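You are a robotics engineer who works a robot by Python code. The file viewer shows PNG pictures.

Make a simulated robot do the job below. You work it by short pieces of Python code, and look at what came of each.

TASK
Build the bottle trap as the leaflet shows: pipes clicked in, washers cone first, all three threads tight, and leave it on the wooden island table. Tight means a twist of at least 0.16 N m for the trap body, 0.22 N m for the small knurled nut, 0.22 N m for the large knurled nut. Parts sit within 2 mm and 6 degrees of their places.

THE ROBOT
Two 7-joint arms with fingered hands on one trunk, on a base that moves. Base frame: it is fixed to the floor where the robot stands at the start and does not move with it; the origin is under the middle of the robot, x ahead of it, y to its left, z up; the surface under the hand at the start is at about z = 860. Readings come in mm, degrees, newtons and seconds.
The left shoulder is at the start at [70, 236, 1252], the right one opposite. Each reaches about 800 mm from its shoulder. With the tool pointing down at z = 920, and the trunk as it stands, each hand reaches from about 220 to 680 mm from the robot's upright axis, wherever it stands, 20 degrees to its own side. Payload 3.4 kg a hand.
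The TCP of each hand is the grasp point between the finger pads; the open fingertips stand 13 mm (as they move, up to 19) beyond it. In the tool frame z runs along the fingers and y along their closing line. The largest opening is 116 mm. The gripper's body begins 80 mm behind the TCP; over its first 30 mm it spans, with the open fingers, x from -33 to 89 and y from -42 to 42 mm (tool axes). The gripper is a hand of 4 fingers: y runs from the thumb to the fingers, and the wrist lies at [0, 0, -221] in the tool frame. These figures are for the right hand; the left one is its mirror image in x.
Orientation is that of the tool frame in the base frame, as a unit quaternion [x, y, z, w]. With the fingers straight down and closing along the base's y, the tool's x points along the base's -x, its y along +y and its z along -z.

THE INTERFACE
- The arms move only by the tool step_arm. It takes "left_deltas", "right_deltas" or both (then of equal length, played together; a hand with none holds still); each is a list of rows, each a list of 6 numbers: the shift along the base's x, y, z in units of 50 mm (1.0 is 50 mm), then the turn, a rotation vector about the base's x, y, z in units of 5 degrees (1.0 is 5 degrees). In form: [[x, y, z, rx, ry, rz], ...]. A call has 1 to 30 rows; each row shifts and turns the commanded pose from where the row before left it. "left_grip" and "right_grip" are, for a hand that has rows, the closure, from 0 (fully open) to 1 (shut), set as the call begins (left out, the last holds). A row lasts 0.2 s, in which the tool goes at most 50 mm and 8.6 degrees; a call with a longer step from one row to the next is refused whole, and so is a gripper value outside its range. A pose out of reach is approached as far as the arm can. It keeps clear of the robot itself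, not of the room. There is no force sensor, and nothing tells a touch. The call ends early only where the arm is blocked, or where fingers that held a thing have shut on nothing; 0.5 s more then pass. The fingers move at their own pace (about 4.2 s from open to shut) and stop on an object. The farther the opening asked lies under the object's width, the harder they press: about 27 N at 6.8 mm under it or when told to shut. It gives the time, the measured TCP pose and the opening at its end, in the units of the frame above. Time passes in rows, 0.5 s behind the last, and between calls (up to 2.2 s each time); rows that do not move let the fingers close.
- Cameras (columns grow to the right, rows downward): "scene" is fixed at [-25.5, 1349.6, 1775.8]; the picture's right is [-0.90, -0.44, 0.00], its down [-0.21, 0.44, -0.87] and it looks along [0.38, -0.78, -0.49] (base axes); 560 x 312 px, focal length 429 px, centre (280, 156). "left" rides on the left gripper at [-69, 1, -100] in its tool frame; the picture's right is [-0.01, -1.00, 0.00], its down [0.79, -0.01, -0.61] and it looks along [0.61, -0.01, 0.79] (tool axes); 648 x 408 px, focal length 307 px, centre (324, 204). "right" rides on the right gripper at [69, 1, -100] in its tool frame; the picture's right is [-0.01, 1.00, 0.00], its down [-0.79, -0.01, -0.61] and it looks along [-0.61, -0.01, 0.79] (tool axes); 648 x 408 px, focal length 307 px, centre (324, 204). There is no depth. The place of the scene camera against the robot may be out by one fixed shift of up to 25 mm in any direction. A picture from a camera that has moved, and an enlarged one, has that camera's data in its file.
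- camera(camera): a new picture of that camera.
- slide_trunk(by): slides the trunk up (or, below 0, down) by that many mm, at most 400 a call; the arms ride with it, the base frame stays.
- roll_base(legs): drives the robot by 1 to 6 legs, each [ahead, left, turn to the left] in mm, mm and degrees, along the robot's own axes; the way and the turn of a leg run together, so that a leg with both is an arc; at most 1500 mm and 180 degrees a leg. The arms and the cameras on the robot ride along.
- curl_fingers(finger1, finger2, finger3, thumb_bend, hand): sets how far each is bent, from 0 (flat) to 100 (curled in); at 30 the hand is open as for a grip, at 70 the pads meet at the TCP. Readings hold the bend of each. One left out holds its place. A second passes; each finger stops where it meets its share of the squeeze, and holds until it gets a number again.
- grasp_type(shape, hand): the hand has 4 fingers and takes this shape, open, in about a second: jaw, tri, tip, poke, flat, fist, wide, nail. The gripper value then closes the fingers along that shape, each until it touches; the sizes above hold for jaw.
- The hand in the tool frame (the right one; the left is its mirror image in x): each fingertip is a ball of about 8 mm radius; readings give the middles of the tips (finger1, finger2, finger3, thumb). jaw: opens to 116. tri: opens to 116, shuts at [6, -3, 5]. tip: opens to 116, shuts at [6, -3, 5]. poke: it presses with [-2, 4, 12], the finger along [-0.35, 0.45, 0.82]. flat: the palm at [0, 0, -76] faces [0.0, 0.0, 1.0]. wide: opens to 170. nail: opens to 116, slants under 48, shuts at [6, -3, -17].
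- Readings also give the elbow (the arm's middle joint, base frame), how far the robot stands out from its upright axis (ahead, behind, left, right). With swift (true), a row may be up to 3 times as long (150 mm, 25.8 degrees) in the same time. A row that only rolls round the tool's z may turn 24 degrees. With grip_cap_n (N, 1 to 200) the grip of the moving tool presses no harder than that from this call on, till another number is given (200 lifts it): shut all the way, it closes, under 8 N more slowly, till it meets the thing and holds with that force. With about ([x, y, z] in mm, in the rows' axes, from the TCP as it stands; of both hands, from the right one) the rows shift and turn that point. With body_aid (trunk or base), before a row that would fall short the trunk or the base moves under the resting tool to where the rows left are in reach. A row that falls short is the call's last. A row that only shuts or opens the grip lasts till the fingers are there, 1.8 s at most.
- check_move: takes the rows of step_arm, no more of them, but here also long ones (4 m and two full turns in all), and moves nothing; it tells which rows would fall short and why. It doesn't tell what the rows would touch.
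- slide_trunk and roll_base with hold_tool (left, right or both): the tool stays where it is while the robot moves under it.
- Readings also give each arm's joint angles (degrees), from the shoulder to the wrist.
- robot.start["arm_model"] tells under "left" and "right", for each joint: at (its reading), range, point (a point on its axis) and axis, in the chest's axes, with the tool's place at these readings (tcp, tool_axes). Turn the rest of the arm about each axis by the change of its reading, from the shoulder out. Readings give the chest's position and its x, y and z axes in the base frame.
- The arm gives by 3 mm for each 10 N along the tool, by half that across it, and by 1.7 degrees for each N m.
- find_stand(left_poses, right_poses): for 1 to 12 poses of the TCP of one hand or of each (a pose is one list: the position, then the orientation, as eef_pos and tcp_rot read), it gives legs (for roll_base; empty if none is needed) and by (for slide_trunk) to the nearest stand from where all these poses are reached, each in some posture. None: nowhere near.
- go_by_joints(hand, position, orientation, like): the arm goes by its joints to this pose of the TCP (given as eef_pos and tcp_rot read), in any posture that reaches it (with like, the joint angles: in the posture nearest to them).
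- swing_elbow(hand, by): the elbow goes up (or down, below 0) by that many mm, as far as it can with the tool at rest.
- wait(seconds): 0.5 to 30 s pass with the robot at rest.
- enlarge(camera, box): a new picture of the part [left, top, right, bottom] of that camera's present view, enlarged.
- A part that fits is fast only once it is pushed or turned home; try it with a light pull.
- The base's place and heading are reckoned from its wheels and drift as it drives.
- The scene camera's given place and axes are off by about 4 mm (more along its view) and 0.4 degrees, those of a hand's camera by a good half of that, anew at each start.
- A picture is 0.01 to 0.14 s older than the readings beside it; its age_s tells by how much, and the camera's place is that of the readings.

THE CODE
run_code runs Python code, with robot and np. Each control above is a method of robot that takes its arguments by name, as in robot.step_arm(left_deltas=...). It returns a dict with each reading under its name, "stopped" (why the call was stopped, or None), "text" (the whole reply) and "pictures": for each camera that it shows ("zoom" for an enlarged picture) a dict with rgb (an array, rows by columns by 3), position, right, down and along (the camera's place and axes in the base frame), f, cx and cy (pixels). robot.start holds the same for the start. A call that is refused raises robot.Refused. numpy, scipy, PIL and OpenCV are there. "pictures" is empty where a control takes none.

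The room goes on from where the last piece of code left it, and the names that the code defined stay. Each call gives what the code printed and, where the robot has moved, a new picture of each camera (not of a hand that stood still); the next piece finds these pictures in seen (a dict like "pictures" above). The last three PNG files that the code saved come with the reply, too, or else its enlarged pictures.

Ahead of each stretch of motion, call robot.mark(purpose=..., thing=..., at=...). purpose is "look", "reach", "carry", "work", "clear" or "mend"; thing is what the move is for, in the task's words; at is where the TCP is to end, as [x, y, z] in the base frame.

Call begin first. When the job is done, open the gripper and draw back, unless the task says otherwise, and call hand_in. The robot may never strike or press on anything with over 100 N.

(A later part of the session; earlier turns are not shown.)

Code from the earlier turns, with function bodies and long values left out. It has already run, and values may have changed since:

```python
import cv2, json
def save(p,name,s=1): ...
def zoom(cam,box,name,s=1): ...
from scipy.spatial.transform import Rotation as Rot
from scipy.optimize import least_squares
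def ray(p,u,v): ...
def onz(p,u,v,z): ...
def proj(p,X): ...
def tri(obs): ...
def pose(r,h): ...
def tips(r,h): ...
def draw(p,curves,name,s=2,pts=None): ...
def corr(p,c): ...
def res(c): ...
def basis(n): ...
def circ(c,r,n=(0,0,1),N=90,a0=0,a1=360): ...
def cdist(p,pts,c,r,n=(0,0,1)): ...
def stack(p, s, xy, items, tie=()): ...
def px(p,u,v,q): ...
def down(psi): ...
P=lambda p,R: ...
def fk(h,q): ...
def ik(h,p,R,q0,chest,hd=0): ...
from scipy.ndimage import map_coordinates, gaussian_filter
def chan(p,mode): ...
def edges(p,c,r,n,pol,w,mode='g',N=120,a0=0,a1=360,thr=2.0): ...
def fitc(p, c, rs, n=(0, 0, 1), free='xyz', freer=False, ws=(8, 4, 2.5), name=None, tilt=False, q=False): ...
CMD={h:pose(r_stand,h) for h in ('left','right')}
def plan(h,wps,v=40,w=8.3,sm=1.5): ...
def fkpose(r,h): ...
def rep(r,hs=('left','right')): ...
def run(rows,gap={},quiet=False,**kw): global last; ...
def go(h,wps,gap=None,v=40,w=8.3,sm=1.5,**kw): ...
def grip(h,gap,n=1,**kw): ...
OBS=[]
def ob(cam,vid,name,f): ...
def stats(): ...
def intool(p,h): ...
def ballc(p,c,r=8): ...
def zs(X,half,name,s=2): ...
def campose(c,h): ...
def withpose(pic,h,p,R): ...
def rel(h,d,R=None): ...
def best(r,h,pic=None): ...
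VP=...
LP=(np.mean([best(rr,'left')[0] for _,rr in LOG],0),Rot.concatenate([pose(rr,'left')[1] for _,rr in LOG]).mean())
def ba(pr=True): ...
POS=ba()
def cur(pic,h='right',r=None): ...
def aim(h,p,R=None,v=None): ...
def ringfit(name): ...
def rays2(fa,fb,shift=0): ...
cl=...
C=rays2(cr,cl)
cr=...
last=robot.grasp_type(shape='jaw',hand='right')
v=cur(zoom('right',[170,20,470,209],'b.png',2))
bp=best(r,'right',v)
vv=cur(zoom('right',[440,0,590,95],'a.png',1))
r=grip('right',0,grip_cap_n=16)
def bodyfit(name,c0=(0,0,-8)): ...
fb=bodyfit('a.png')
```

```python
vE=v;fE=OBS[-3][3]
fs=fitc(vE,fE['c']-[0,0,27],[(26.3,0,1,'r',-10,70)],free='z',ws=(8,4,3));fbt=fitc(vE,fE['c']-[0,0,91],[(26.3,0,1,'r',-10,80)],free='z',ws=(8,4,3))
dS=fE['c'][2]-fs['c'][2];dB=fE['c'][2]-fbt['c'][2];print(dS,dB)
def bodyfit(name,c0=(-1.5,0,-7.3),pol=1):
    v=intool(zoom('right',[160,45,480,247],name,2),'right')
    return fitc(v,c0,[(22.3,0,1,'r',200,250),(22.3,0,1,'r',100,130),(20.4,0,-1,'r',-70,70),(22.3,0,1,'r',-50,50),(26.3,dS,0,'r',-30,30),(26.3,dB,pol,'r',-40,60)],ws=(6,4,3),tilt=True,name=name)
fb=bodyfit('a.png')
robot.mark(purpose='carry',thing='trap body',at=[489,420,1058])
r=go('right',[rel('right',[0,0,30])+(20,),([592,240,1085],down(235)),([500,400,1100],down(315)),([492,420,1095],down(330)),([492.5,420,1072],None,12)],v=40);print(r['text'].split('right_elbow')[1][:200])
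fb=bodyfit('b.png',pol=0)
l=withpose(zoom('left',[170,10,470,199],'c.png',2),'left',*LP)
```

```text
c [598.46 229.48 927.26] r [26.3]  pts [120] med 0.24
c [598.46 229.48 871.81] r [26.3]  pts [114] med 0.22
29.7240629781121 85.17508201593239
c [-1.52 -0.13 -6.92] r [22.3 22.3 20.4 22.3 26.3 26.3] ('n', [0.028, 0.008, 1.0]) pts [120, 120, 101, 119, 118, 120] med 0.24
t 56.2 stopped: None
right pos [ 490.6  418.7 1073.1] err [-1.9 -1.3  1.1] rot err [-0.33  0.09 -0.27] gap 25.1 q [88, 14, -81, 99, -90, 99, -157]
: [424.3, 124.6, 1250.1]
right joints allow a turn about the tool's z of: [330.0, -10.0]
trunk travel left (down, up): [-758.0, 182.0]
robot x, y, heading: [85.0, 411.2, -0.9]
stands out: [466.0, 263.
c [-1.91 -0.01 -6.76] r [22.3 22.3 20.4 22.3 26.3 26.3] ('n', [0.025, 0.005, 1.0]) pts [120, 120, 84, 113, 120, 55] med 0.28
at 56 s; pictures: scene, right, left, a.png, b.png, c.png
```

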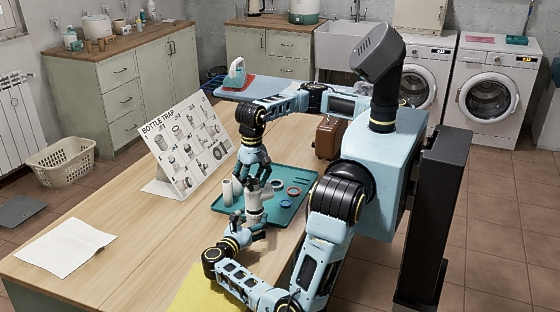

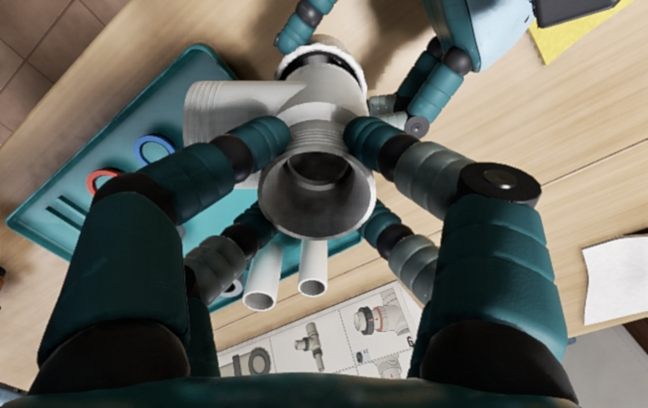

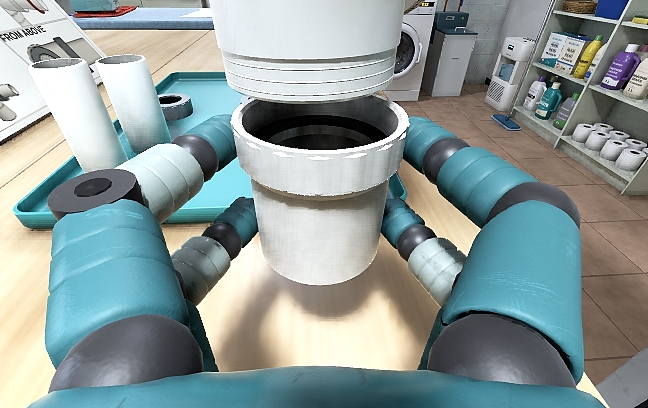

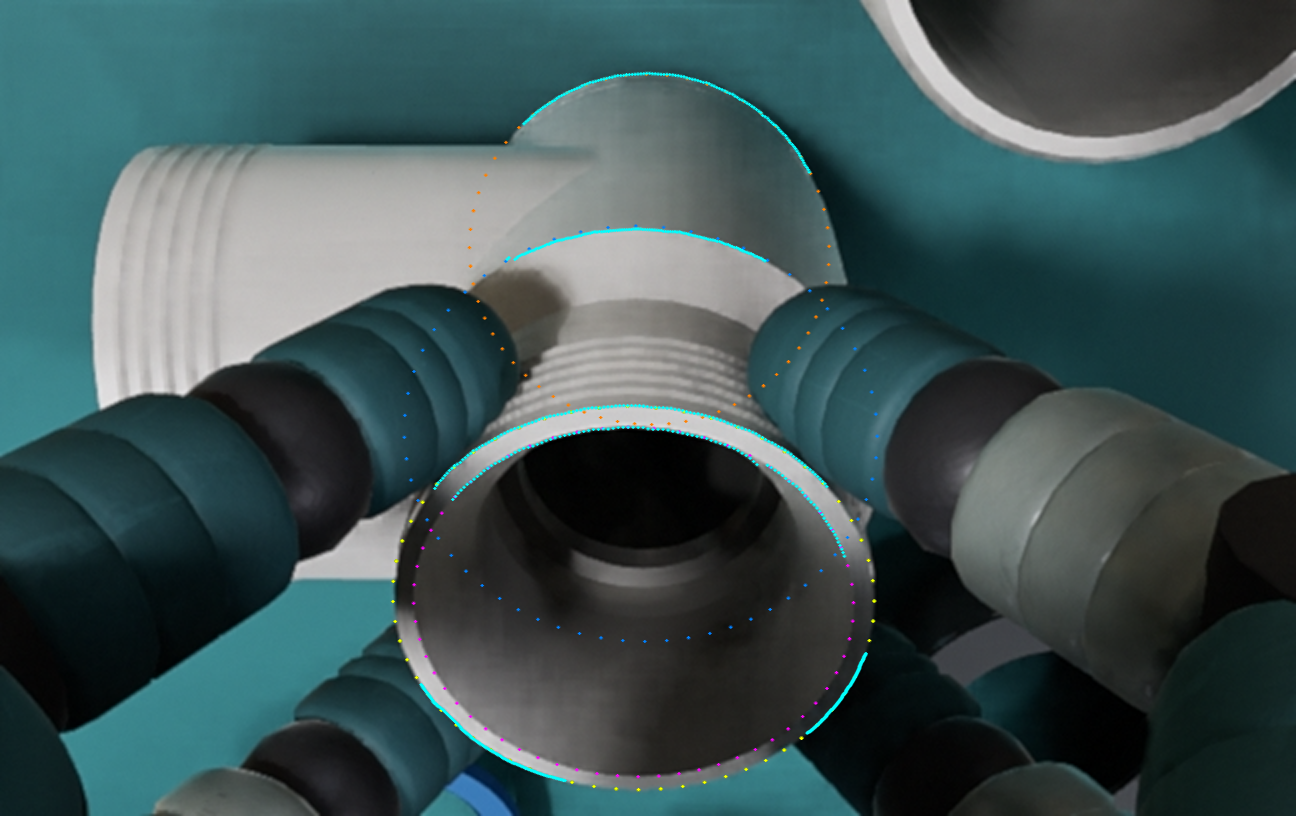

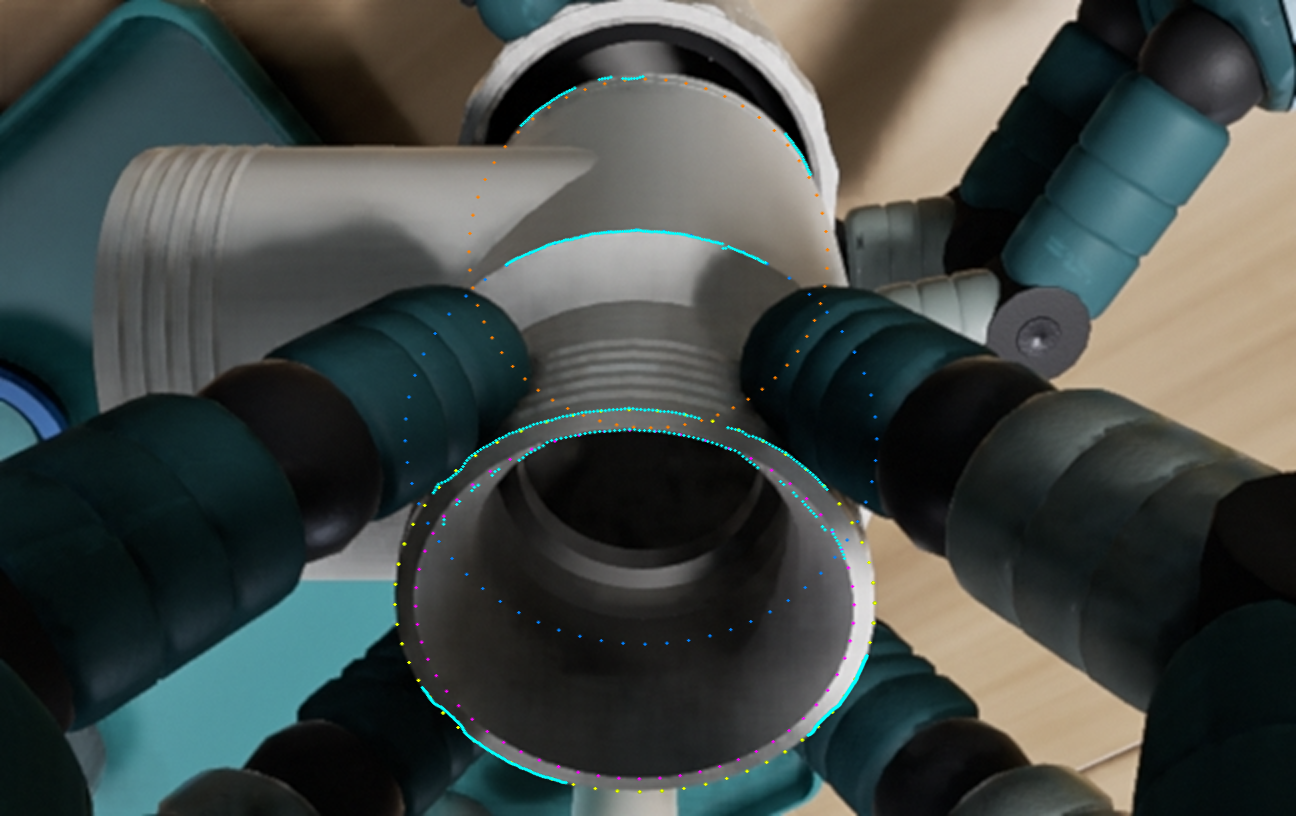

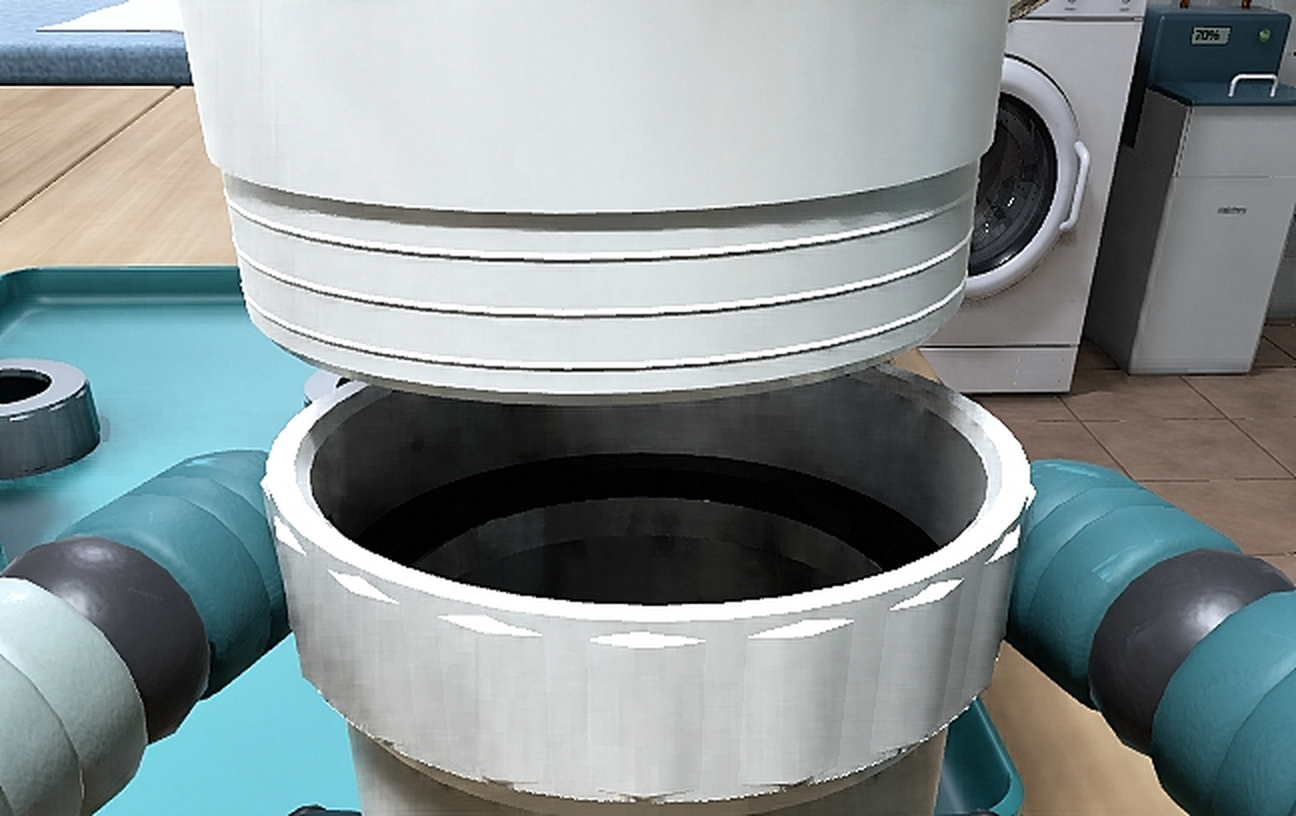

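```python
def sil(p,pts,c,n,R):
    out=[]
    for u,v_ in pts:
        o,d=ray(p,u,v_);m=np.cross(d,n);m/=np.linalg.norm(m);out.append((abs((c-o)@m)-R)*p['f']/np.linalg.norm(c-o))
    return np.array(out)
v=cur(zoom('right',[250,20,410,121],'a.png',2));bp=best(last,'right',v)
top=bp[0]+bp[1].apply(fb['c']);ax=-bp[1].apply(fb['n']);print('top',top,'axis',ax.round(3).tolist(),'bottom',top-91.5*ax)
for Rsh in (26.5,26.8,27.1):
    def f(x):
        n=np.array([x[3],x[4],1]);n/=np.linalg.norm(n)
        return np.concatenate([cdist(l,np.array([(213,165),(300,189),(400,203),(600,213),(800,200),(900,181),(993,148)])/2,x[:3],Rsh,n),sil(l,np.array([(185,30),(212,160),(1007,25),(994,143)])/2,x[:3],n,Rsh)])
    so=least_squares(f,[491,420,999,0,0],x_scale=[1,1,1,.01,.01]);print(Rsh,so.x.round(3).tolist(),np.abs(so.fun).max())
cr=fitc(v,C,[(30.0,0,1,'r',100,200),(26.8,-1.1,-1,'r',80,220)],ws=(14,8,5,3),name='a.png')
cr2=fitc(v,[*cr['c'][:2],977.6],[(30.0,0,1,'r',100,200),(26.8,-1.1,-1,'r',80,220)],ws=(8,5,3),free='xy')
s=zs([489,420,1020],24,'b.png')
```

```text
top [ 492.85  418.37 1079.84] axis [0.021, -0.012, 1.0] bottom [490.89 419.45 988.37]
26.5 [492.304, 420.601, 999.863, 0.02, -0.026] 1.3785705076964028
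26.8 [492.342, 419.438, 999.667, 0.02, -0.026] 1.3819285629531506
27.1 [492.38, 418.275, 999.473, 0.02, -0.026] 1.3769444482273576
c [487.28 419.65 977.78] r [30.  26.8]  pts [106, 116] med 0.18
c [487.31 419.64 977.6 ] r [30.  26.8]  pts [105, 116] med 0.31
at 56 s; pictures: a.png, b.png
```

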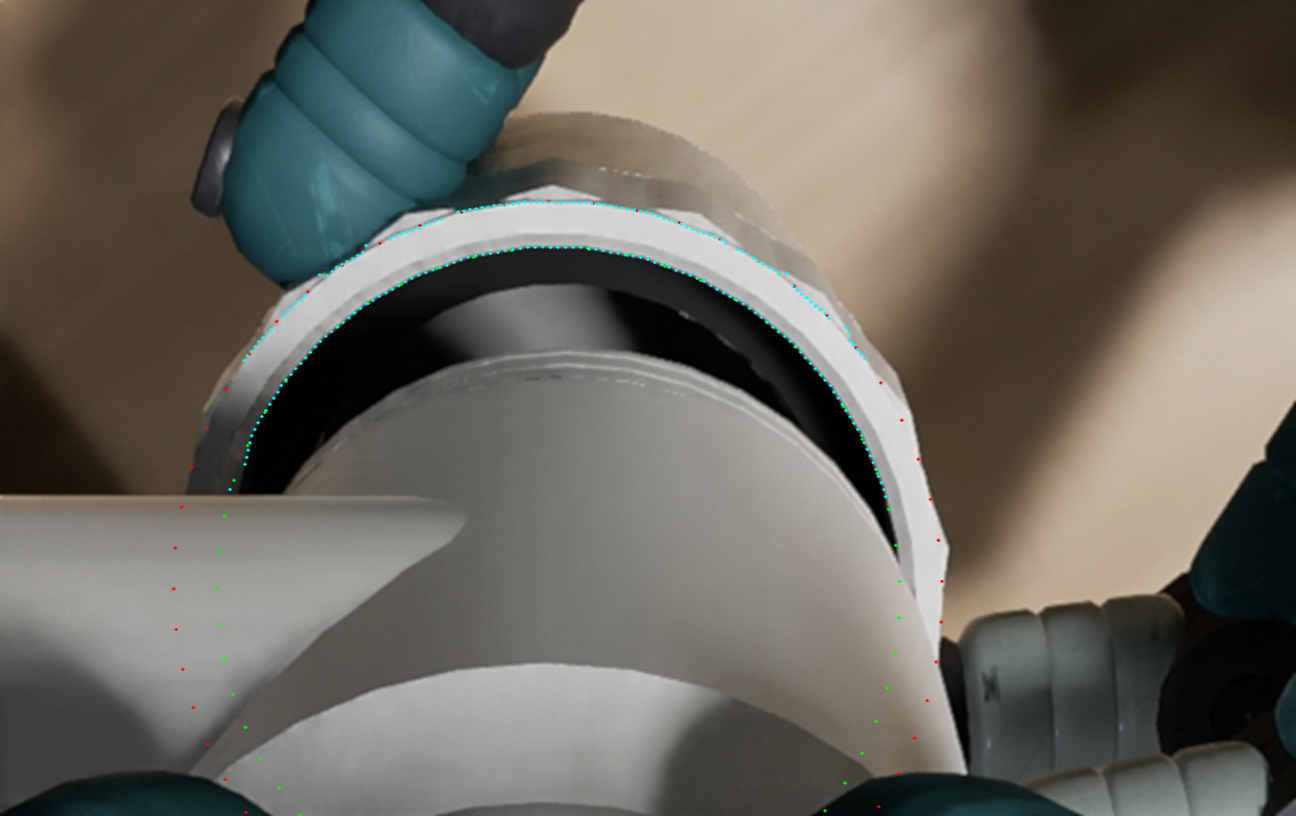

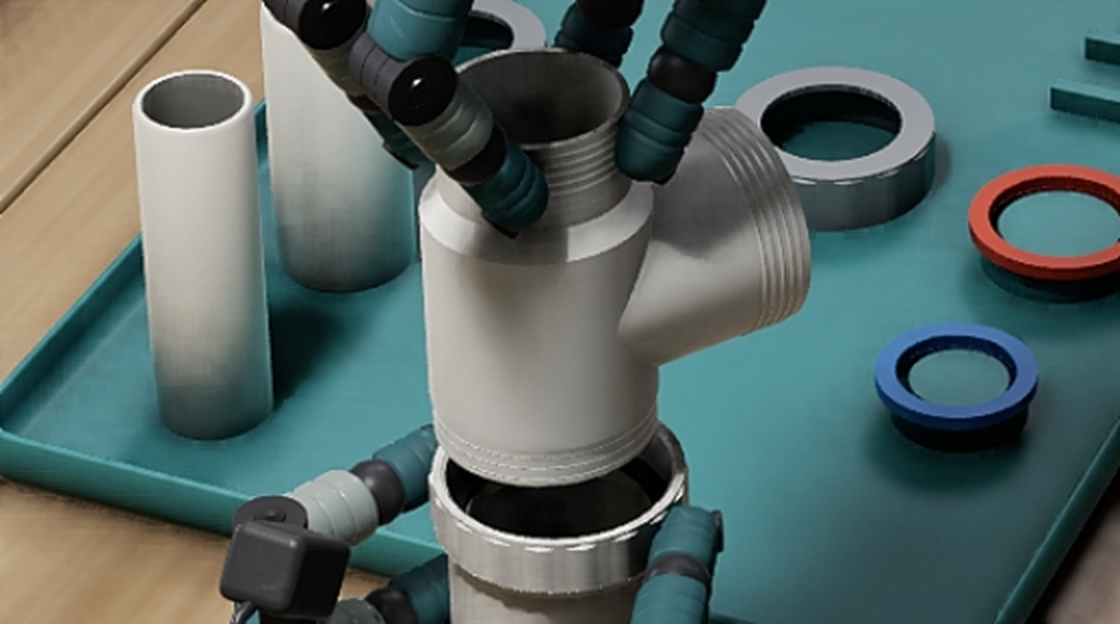

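```python
def align(a,b):
    a=np.array(a,float)/np.linalg.norm(a);b=np.array(b,float)/np.linalg.norm(b);c=np.cross(a,b);s=np.linalg.norm(c)
    return Rot.from_rotvec(c/s*np.arctan2(s,a@b)) if s>1e-9 else Rot.identity()
def pivot(h,off,Q,d=(0,0,0)):
    # turn by Q about the point TCP+off, then shift by d
    off=np.array(off,float);return (CMD[h][0]+off-Q.apply(off)+np.array(d,float),Q*CMD[h][1])
lref=robot.camera(camera='left')['pictures']['left'];lz0=l
Q=align([.0205,-.016,1],[0,.003,1])
r=go('right',[pivot('right',[0,1,-85],Q,[-3.3,0,-6]),pivot('right',[0,1,-85],Q,[-3.3,0,-11.5])],v=4)
l=withpose(zoom('left',[170,10,470,199],'a.png',2),'left',*LP)
v=cur(zoom('right',[250,20,410,121],'b.png',2))
```

```text
t 57.7 stopped: None
right pos [ 485.3  420.4 1062.8] err [-2.16 -1.21  2.31] rot err [ 0.1   0.13 -0.27] gap 24.6 q [88, 14, -82, 100, -92, 98, -155]
at 58 s; pictures: scene, right, a.png, b.png
```

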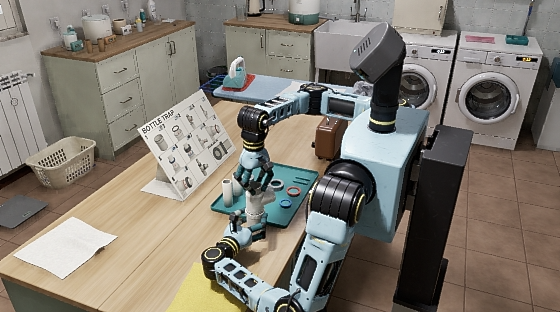

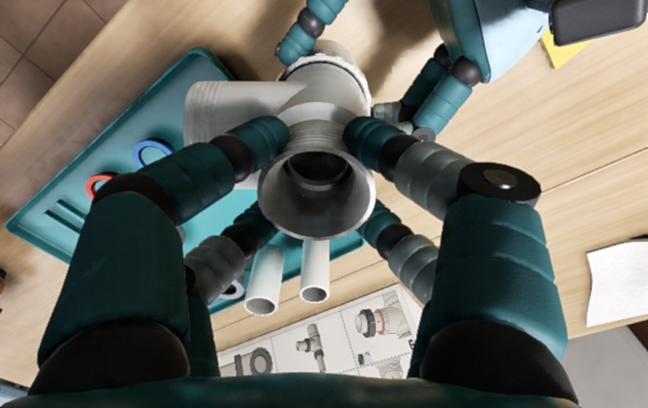

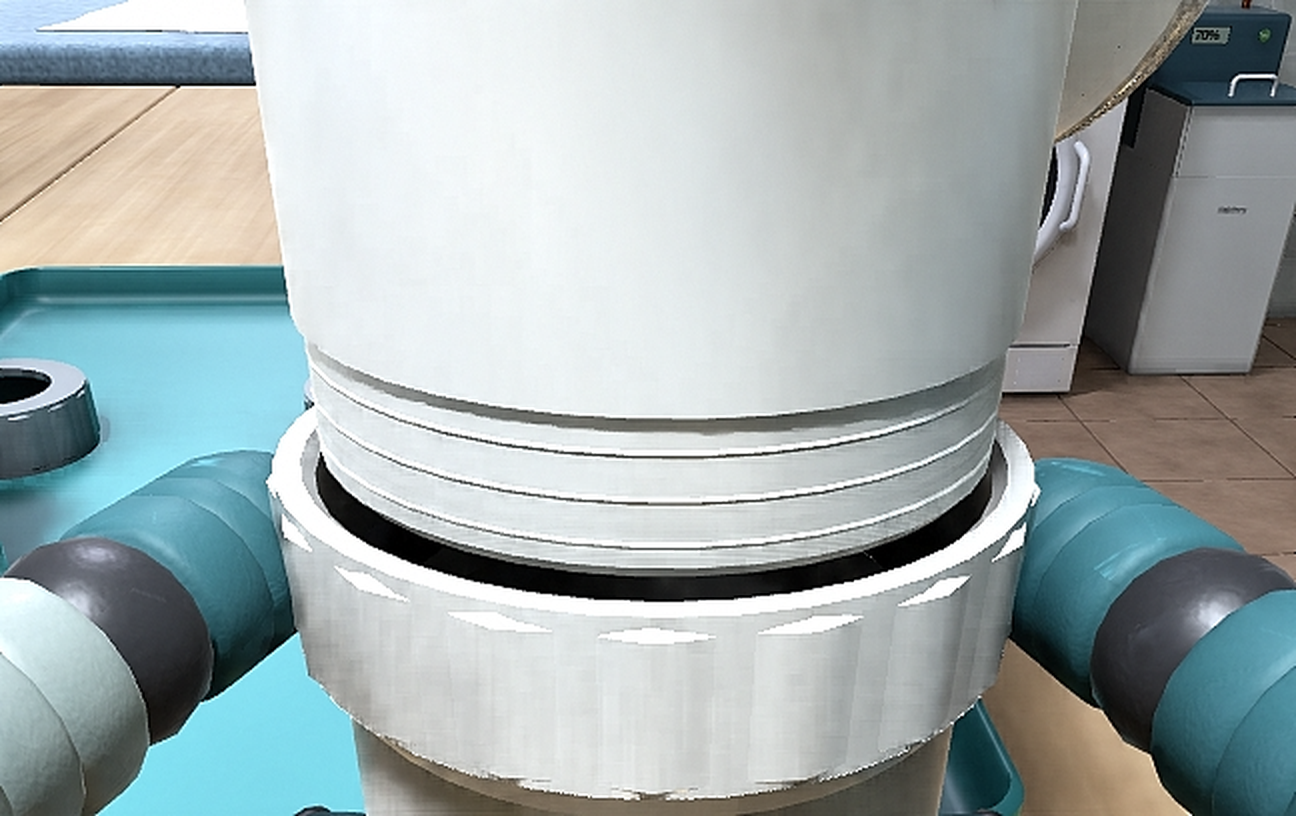

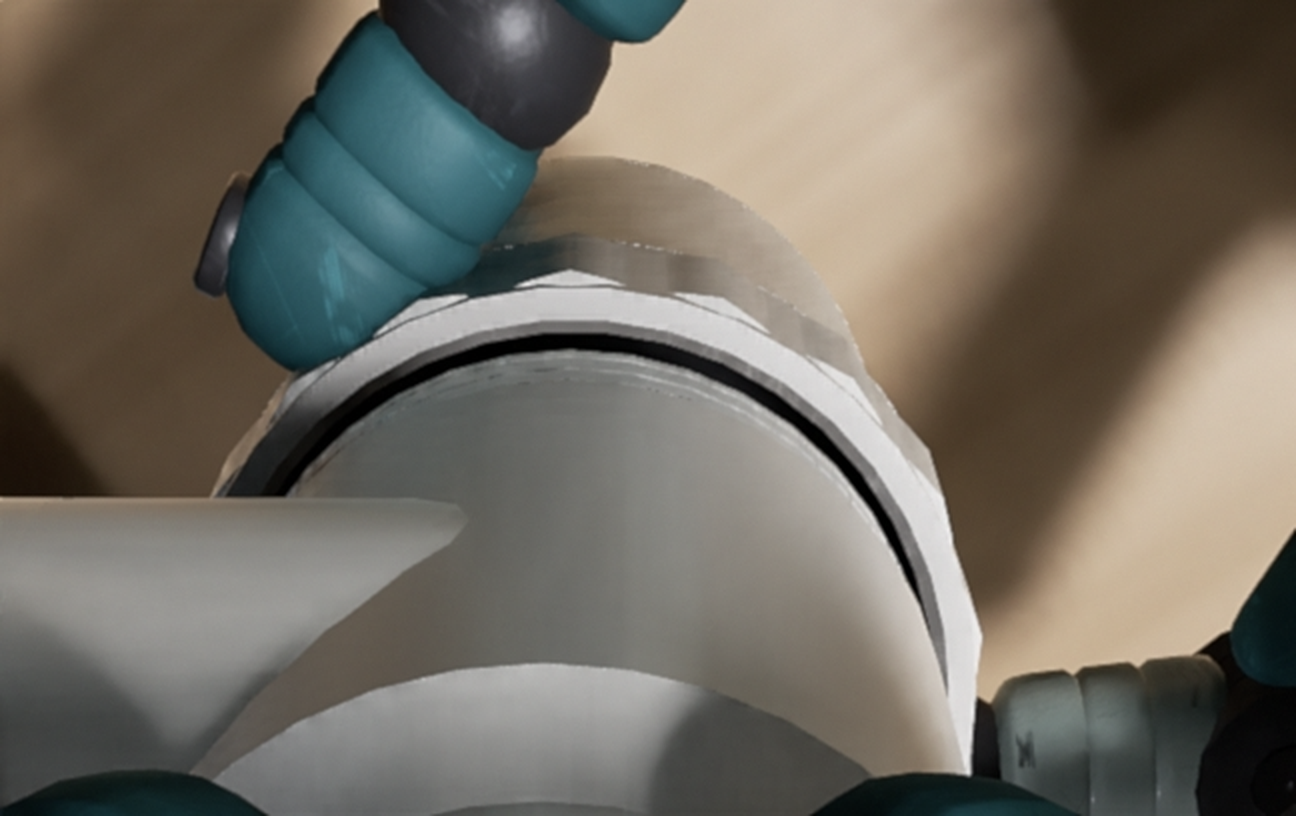

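```python
def shift(a,b,box):
    x0,y0,x1,y1=[int(k/2) for k in box];A=a['rgb'].astype(np.float32).mean(2);B=b['rgb'].astype(np.float32).mean(2)
    m=cv2.matchTemplate(B,A[y0:y1,x0:x1],cv2.TM_CCOEFF_NORMED);W=25
    ya,xa=max(0,y0-W),max(0,x0-W);mm=m[ya:y0+W,xa:x0+W];j,i=np.unravel_index(mm.argmax(),mm.shape);j+=ya;i+=xa
    pk=lambda a,b,c:.5*(a-c)/(a-2*b+c)
    try: return np.array([i-x0+pk(*m[j,i-1:i+2]),j-y0+pk(*m[j-1:j+2,i]),m[j,i]])
    except Exception: return np.array([i-x0,j-y0,m[j,i]])
def joint(name='a.png',dz=0):
    global jc,js,l
    l=withpose(zoom('left',[170,10,470,199],name,2),'left',*LP)
    print('far',shift(lz0,l,(1150,20,1270,130)),'near',shift(lz0,l,(20,240,130,490)))
    jc=fitc(l,jc['c'],[(30.0,0,1,'r',20,160),(27.8,0,-1,'r',30,150)],ws=(4,3,2),free='xz')
    js=fitc(l,js['c']+[0,0,dz],[(26.8,0,1,'r',30,150)],ws=(10,5,3),free='xz');print('shoulder-rim',js['c']-jc['c'])
jc=dict(c=cl['c']);js=dict(c=np.array([488.5,419.6,988.5]));joint()
robot.mark(purpose='work',thing='trap body',at=[487,420,1052])
r=go('right',[rel('right',[0.5,0,-5])],v=2.5);joint(dz=-2)
```

```text
far [ 0.07 -0.    0.84] near [-0.11 -0.07  0.99]
c [488.54 419.61 977.66] r [30.  27.8]  pts [116, 115] med 0.25
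c [488.38 419.6  989.06] r [26.8]  pts [120] med 0.23
shoulder-rim [-0.16 -0.01 11.4 ]
t 59.2 stopped: None
right pos [ 486.4  419.1 1058.3] err [-1.56 -2.51  2.81] rot err [ 0.13  0.24 -0.16] gap 24.6 q [87, 14, -82, 100, -92, 98, -155]
far [ 0.3  -0.56  0.58] near [-0.81 -2.06  0.99]
c [488.53 419.61 977.35] r [30.  27.8]  pts [116, 115] med 0.26
c [488.46 419.6  986.4 ] r [26.8]  pts [120] med 0.24
shoulder-rim [-0.07 -0.01  9.05]
at 59 s; pictures: scene, right, left, a.png
```

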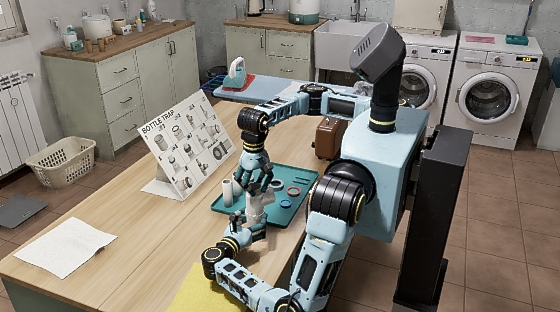

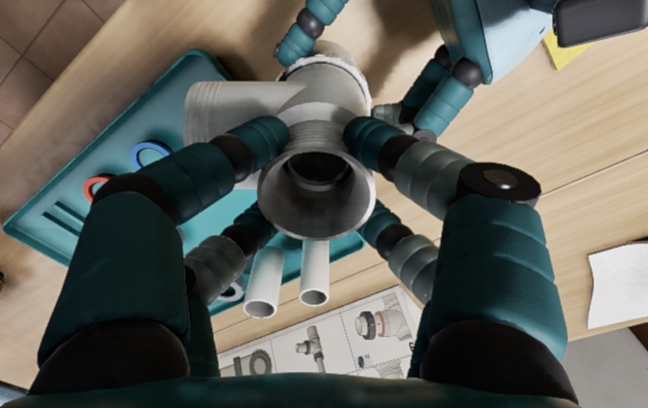

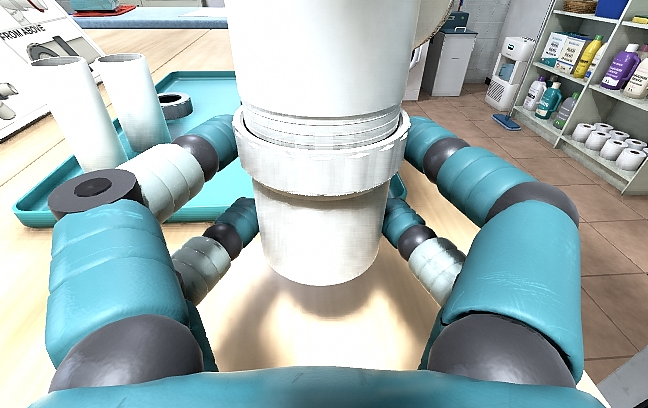

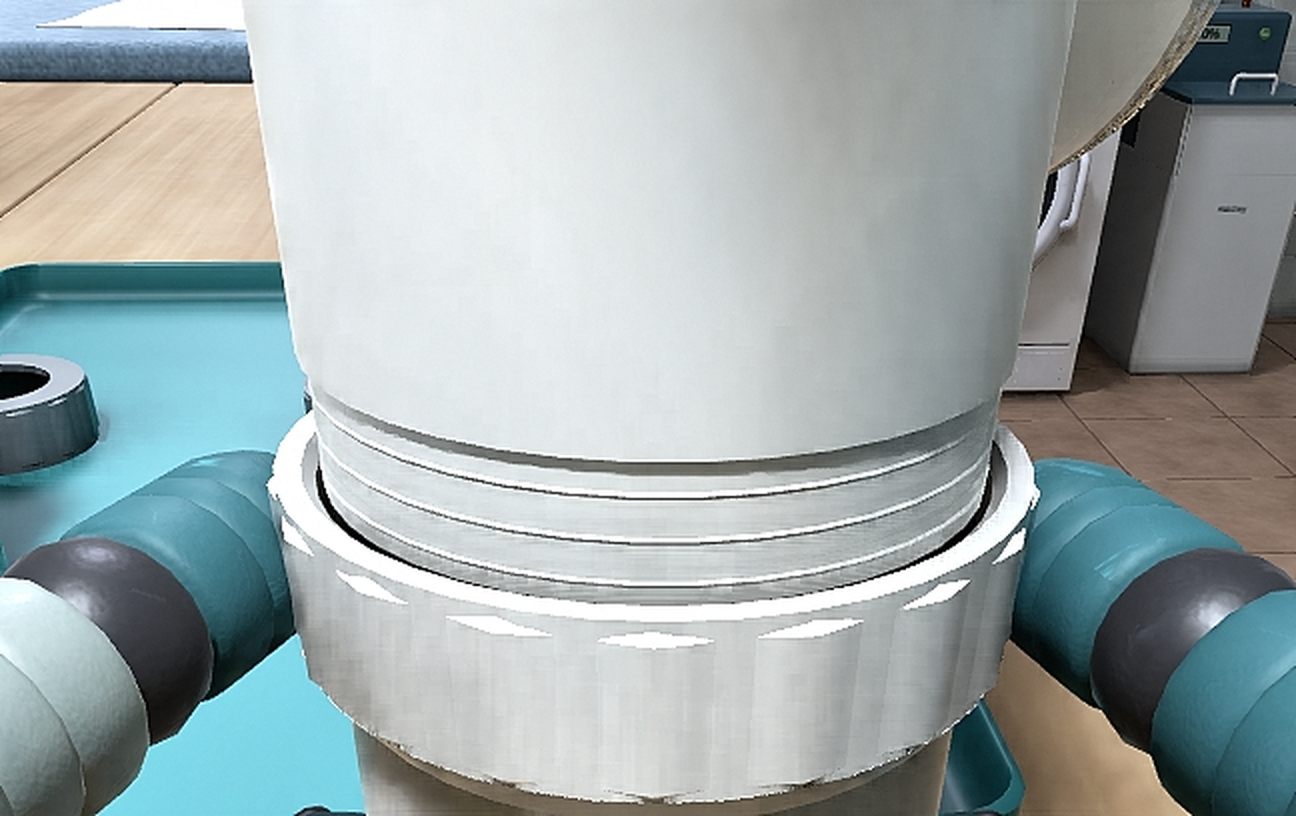

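```python
def screwrows(h,ang,pitch,P0,n,step=20):
    # clockwise seen from the hand; n points from the work toward the hand
    n=np.array(n,float)/np.linalg.norm(n);N=max(1,int(np.ceil(abs(ang)/step+ (1 if abs(ang)>step else 0))))
    w=np.ones(N)
    if N>2: w[0]=w[-1]=.5
    A=np.cumsum(w)/w.sum()*ang;p0,R0_=CMD[h];pp=p0;a0=0;rows=[]
    for a in A:
        Q=Rot.from_rotvec(-np.radians(a)*n);p=P0+Q.apply(p0-P0)-n*pitch*a/360
        rows.append([float(x) for x in (*((p-pp)/50),*(-(a-a0)*n/5))]);pp=p;a0=a
    return rows
def screw(ang,pitch,P0,n,step=20,h='right',**kw):
    try: return run({h:screwrows(h,ang,pitch,P0,n,step)},**kw)
    except robot.Refused as e:
        print('refused',e);return run({h:screwrows(h,ang,pitch,P0,n,8.5)},**kw)
AX=CMD['right'][0]+CMD['right'][1].apply([-1.75,0,0]);AN=np.array([0,.002,1])
def joint(name='a.png',dz=0):
    global jc,js,l
    l=withpose(zoom('left',[170,10,470,199],name,2),'left',*LP)
    print('far',shift(lz0,l,(1130,170,1270,390)),'near',shift(lz0,l,(20,240,130,490)))
    jc=fitc(l,jc['c'],[(30.0,0,1,'r',20,160),(27.8,0,-1,'r',30,150)],ws=(4,3,2),free='xz')
    js=fitc(l,js['c']+[0,0,dz],[(26.8,0,1,'r',30,150)],ws=(10,5,3),free='xz');print('shoulder-rim',js['c']-jc['c'])
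r=screw(260,3,AX,AN);joint(dz=-2);print(r['right_fingertips'])
```

```text
t 62.6 stopped: None
right pos [ 486.7  417.2 1056.5] err [-2.17 -1.89  3.18] rot err [ 0.11 -0.14  0.3 ] gap 24.6 q [85, 16, -80, 102, -94, 98, 104]
far [-1.4   0.89  0.98] near [-1.21 -2.26  0.8 ]
c [488.75 419.61 977.17] r [30.  27.8]  pts [117, 118] med 0.25
c [488.83 419.6  984.06] r [26.8]  pts [119] med 0.21
shoulder-rim [ 0.08 -0.01  6.89]
[[18.3, 17.5, 4.3], [-19.8, 21.8, 3.8], [-19.2, -21.1, 4.0], [18.9, -17.7, 4.1]]
at 63 s; pictures: scene, right, left, a.png
```

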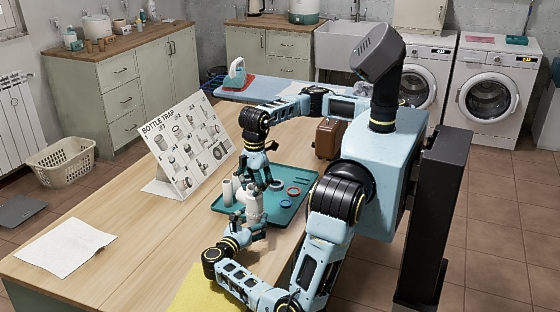

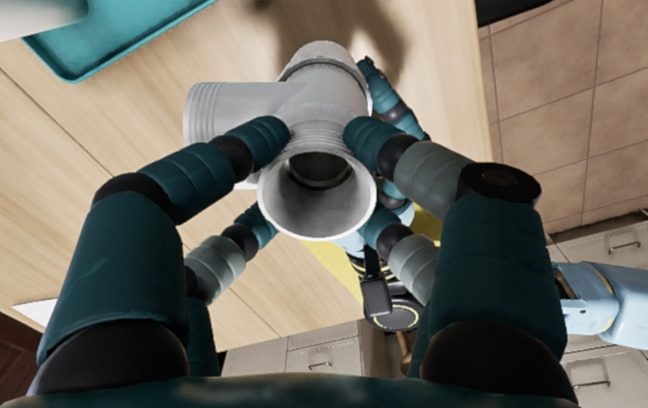

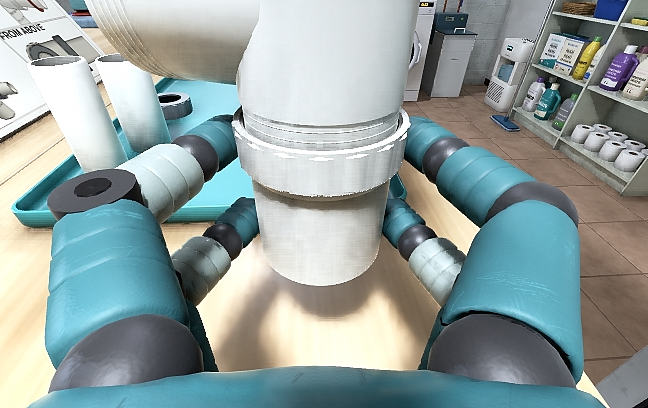

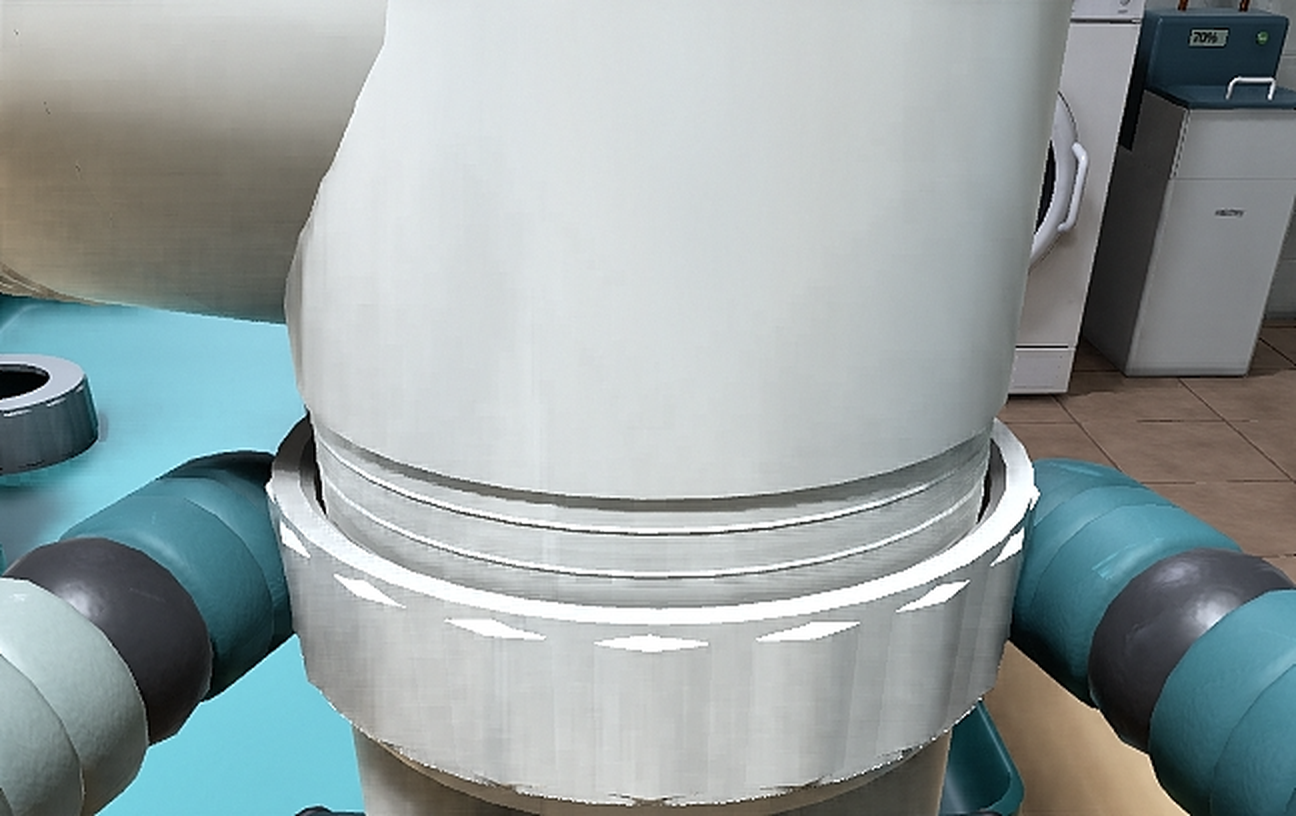

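```python
def rewind(target,Rt,ang,gap,h='right',n=(0,0,1)):
    # open, turn back (anticlockwise) by ang about n and end at the target pose
    n=np.array(n,float);rows=screwrows(h,-ang,0,CMD[h][0],n,23)
    Q=Rot.from_rotvec(np.radians(ang)*n)*CMD[h][1];d=(np.array(target)-CMD[h][0])/50/len(rows)
    rows=[[q[0]+d[0],q[1]+d[1],q[2]+d[2],*q[3:]] for q in rows]
    pre=[[0.]*6]*3
    if Rt is not None:
        fix=align(CMD[h][1].apply([0,0,1]),-n);pre=[[0.]*6]*2+[[0,0,0,*map(float,np.degrees(fix.as_rotvec())/5)]]
    return run({h:pre+rows},{h:gap})
r=screw(60,3,AX,AN,quiet=True)
r=rewind([AX[0]+.3,AX[1]+.6,CMD['right'][0][2]+1.0],True,325,42);joint(dz=0)
fb=bodyfit('b.png',c0=(0,0,-7.5),pol=0)
```

```text
t 69.1 stopped: None
right pos [ 487.3  421.  1055. ] err [-2.47 -0.34  1.18] rot err [-0.14 -0.09 -0.07] gap 42.3 q [88, 15, -84, 100, -91, 96, -161]
far [-0.02 -0.18  0.99] near [-0.33 -0.34  0.97]
c [488.59 419.61 977.69] r [30.  27.8]  pts [116, 117] med 0.28
c [488.58 419.6  984.08] r [26.8]  pts [119] med 0.25
shoulder-rim [-0.01 -0.01  6.39]
c [-1.58  0.62 -3.77] r [22.3 22.3 20.4 22.3 26.3 26.3] ('n', [0.025, -0.024, 0.999]) pts [0, 79, 79, 51, 40, 120] med 0.83
at 69 s; pictures: scene, right, left, a.png, b.png
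```

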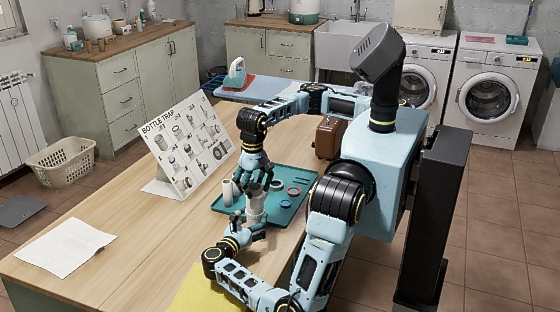

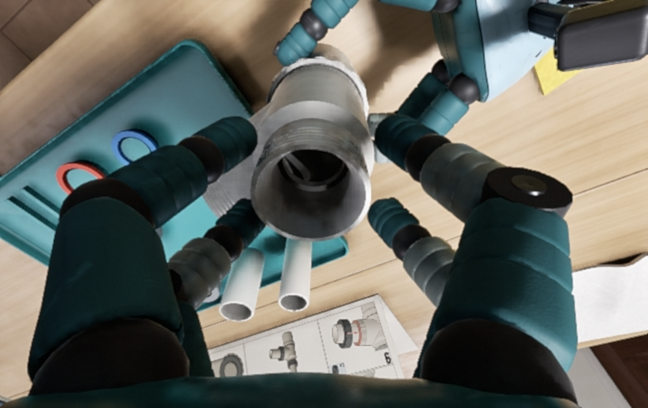

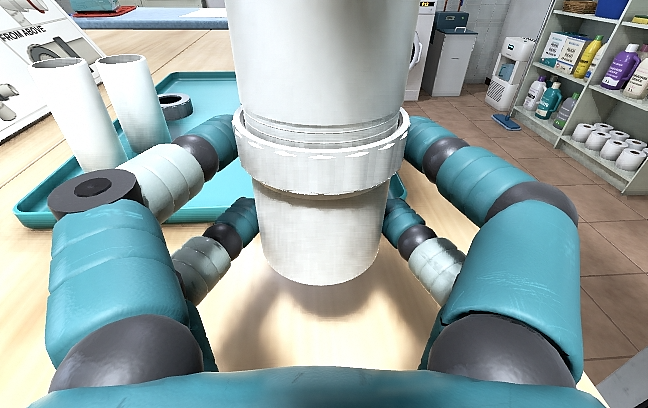

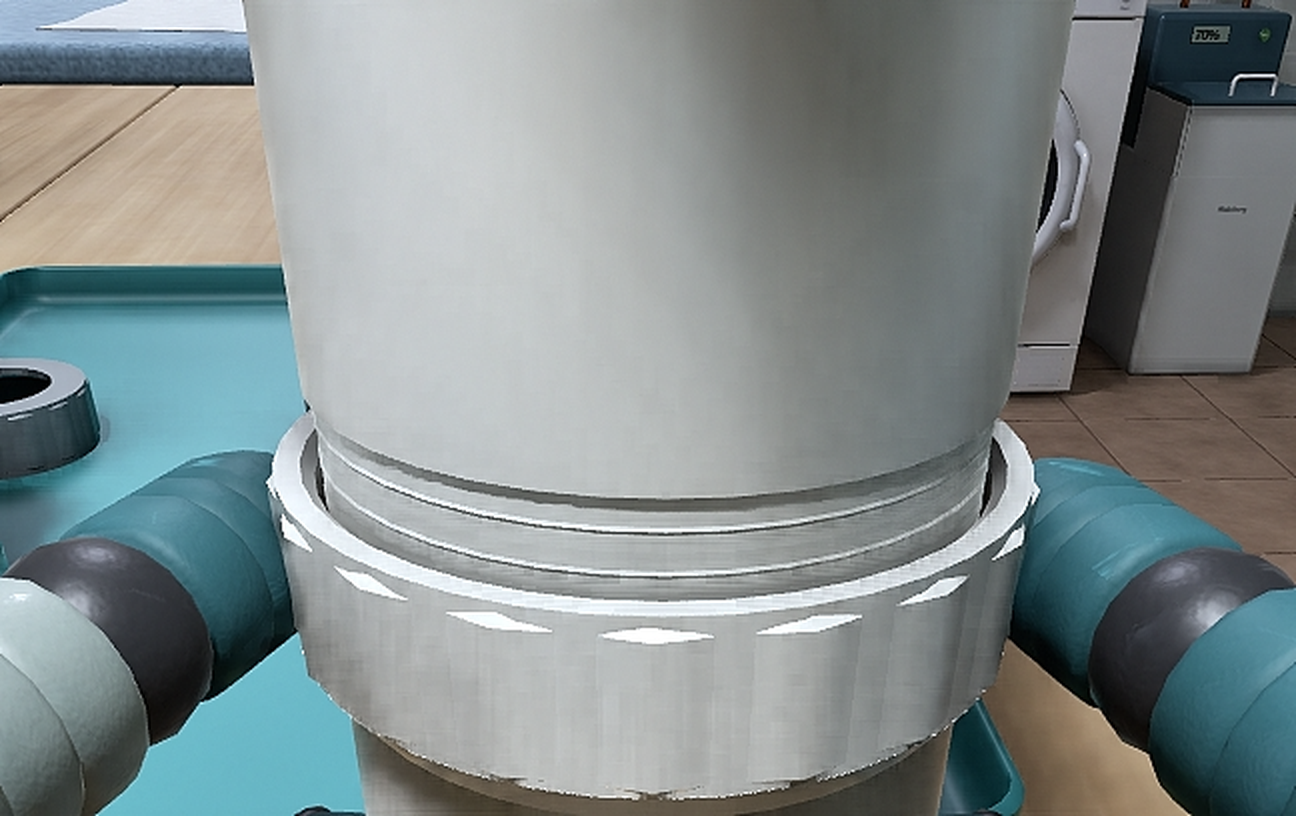

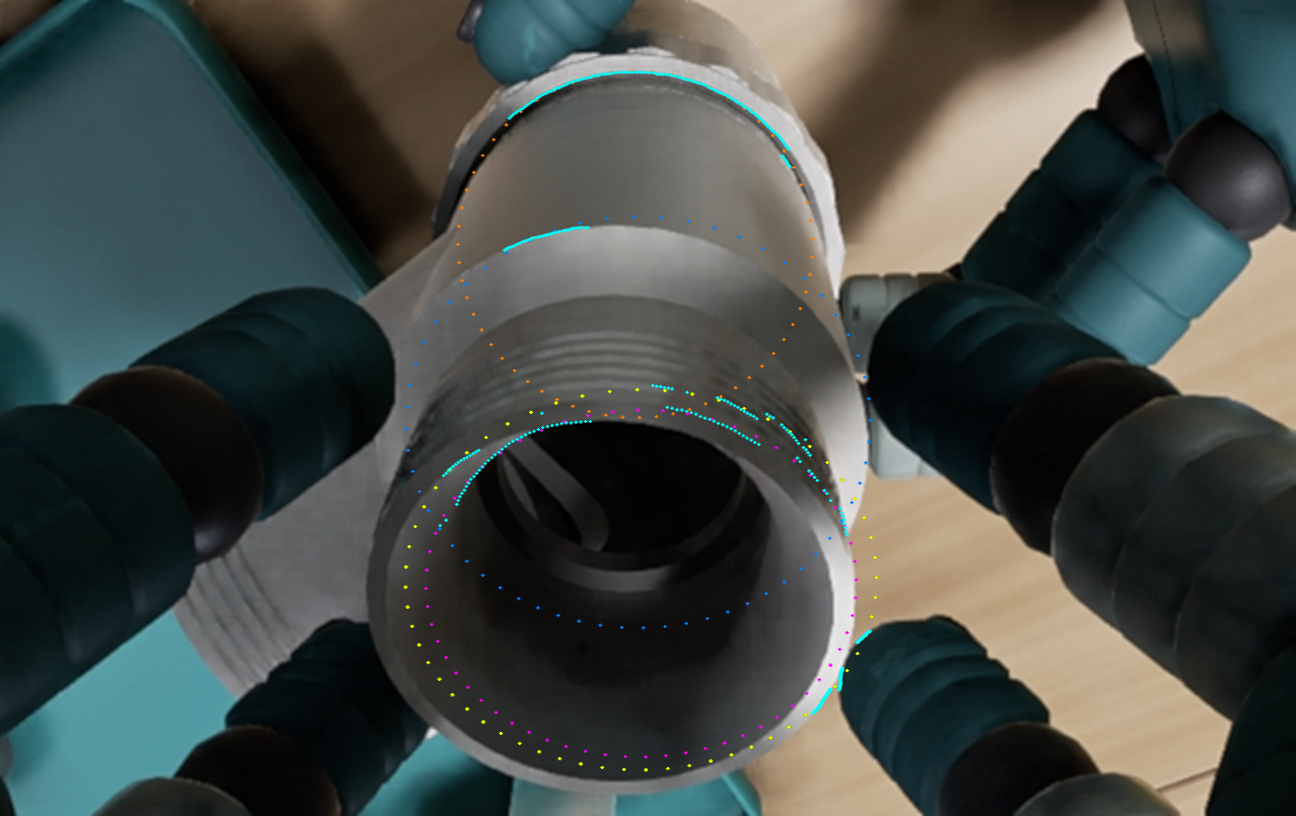

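```python
def seek(p,c,rs,n=(0,0,1),span=4,name=None,tilt=False,q=False):
    c=np.array(c,float);n=np.array(n,float)
    ax=c-p['position'];ax/=np.linalg.norm(ax);a,b=basis(ax) if abs(ax[1])<.9 or abs(ax[2])<=.7 else (np.eye(3)[0],np.cross(ax,np.eye(3)[0]))
    g1=np.arange(-span,span+.01,.33);g2=np.arange(-span,span+.01,1.)
    D=np.array(np.meshgrid(g1,g1,g2)).reshape(3,-1).T@np.array([a,b,ax]);score=np.zeros(len(D))
    for x in rs:
        g=gaussian_filter(np.sqrt(np.clip(chan(p,x[3])+(10 if x[3] in 'rgb' else 130),0,None)),1.2);gy,gx=np.gradient(g)
        a0,a1=x[4:6] if len(x)>4 else (0,360);N=max(6,int((a1-a0)/6))
        P=circ(c+x[1]*n,x[0],n,N,a0,a1);uv=proj(p,P);t=proj(p,circ(c+x[1]*n,x[0],n,N,a0+.5,a1+.5))-uv
        nn=np.stack([t[:,1],-t[:,0]],1);nn/=np.linalg.norm(nn,axis=1)[:,None];nn*=np.sign((nn*(proj(p,circ(c+x[1]*n,x[0]+.5,n,N,a0,a1))-uv)).sum(1))[:,None]
        U=proj(p,P[None]+D[:,None]);co=[U[...,1]-.5,U[...,0]-.5]
        d=-(map_coordinates(gx,co,order=1)*nn[:,0]+map_coordinates(gy,co,order=1)*nn[:,1]);d=np.abs(d) if x[2]==0 else np.clip(d*x[2],0,None)
        score+=np.sqrt(d).sum(1)
    return fitc(p,c+D[score.argmax()],rs,n,ws=(3,2.5,2),name=name,tilt=tilt,q=q)
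def neck(name='b.png',c0=(0,0,-7.5),span=4):
    v=intool(zoom('right',[160,45,480,247],name,2),'right');return seek(v,c0,[(22.3,0,0,'r'),(20.4,0,0,'r')],name=name,span=span)
f=neck();d=CMD['right'][1].apply([f['c'][0],f['c'][1],0]);print(d)
assert np.linalg.norm(d)<3.5
r=run({'right':plan('right',[rel('right',d*.8)])+[[0.]*6]*3},{'right':0},grip_cap_n=12);print(r['right_fingertips'])
AX=CMD['right'][0].copy()
r=screw(325,3,AX,AN);joint(dz=-2.7);f=neck()
```

```text
c [-0.53 -2.16 -8.15] r [22.3 20.4]  pts [111, 114] med 0.25
[-0.43 -2.18 -0.  ]
t 70.3 stopped: None
right pos [ 487.8  420.2 1054.6] err [-1.63  0.6   0.78] rot err [-0.14 -0.09 -0.07] gap 26.2 q [88, 15, -84, 100, -91, 96, -161]
[[19.1, 19.7, 4.0], [-19.3, 19.9, 4.6], [-19.5, -20.8, 5.6], [19.3, -19.8, 4.3]]
t 74.5 stopped: None
right pos [ 486.7  418.5 1051.7] err [-2.73 -1.09  0.59] rot err [ 0.27 -0.27 -0.02] gap 28.0 q [85, 15, -81, 100, -94, 98, 164]
far [-0.98 -0.39  0.98] near [-1.03 -0.91  0.99]
c [488.62 419.61 977.63] r [30.  27.8]  pts [116, 118] med 0.26
c [488.62 419.6  981.32] r [26.8]  pts [116] med 0.25
shoulder-rim [-0.   -0.01  3.69]
c [ 0.56 -0.24 -9.88] r [22.3 20.4]  pts [115, 114] med 0.25
at 75 s; pictures: scene, right, a.png, b.png
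```

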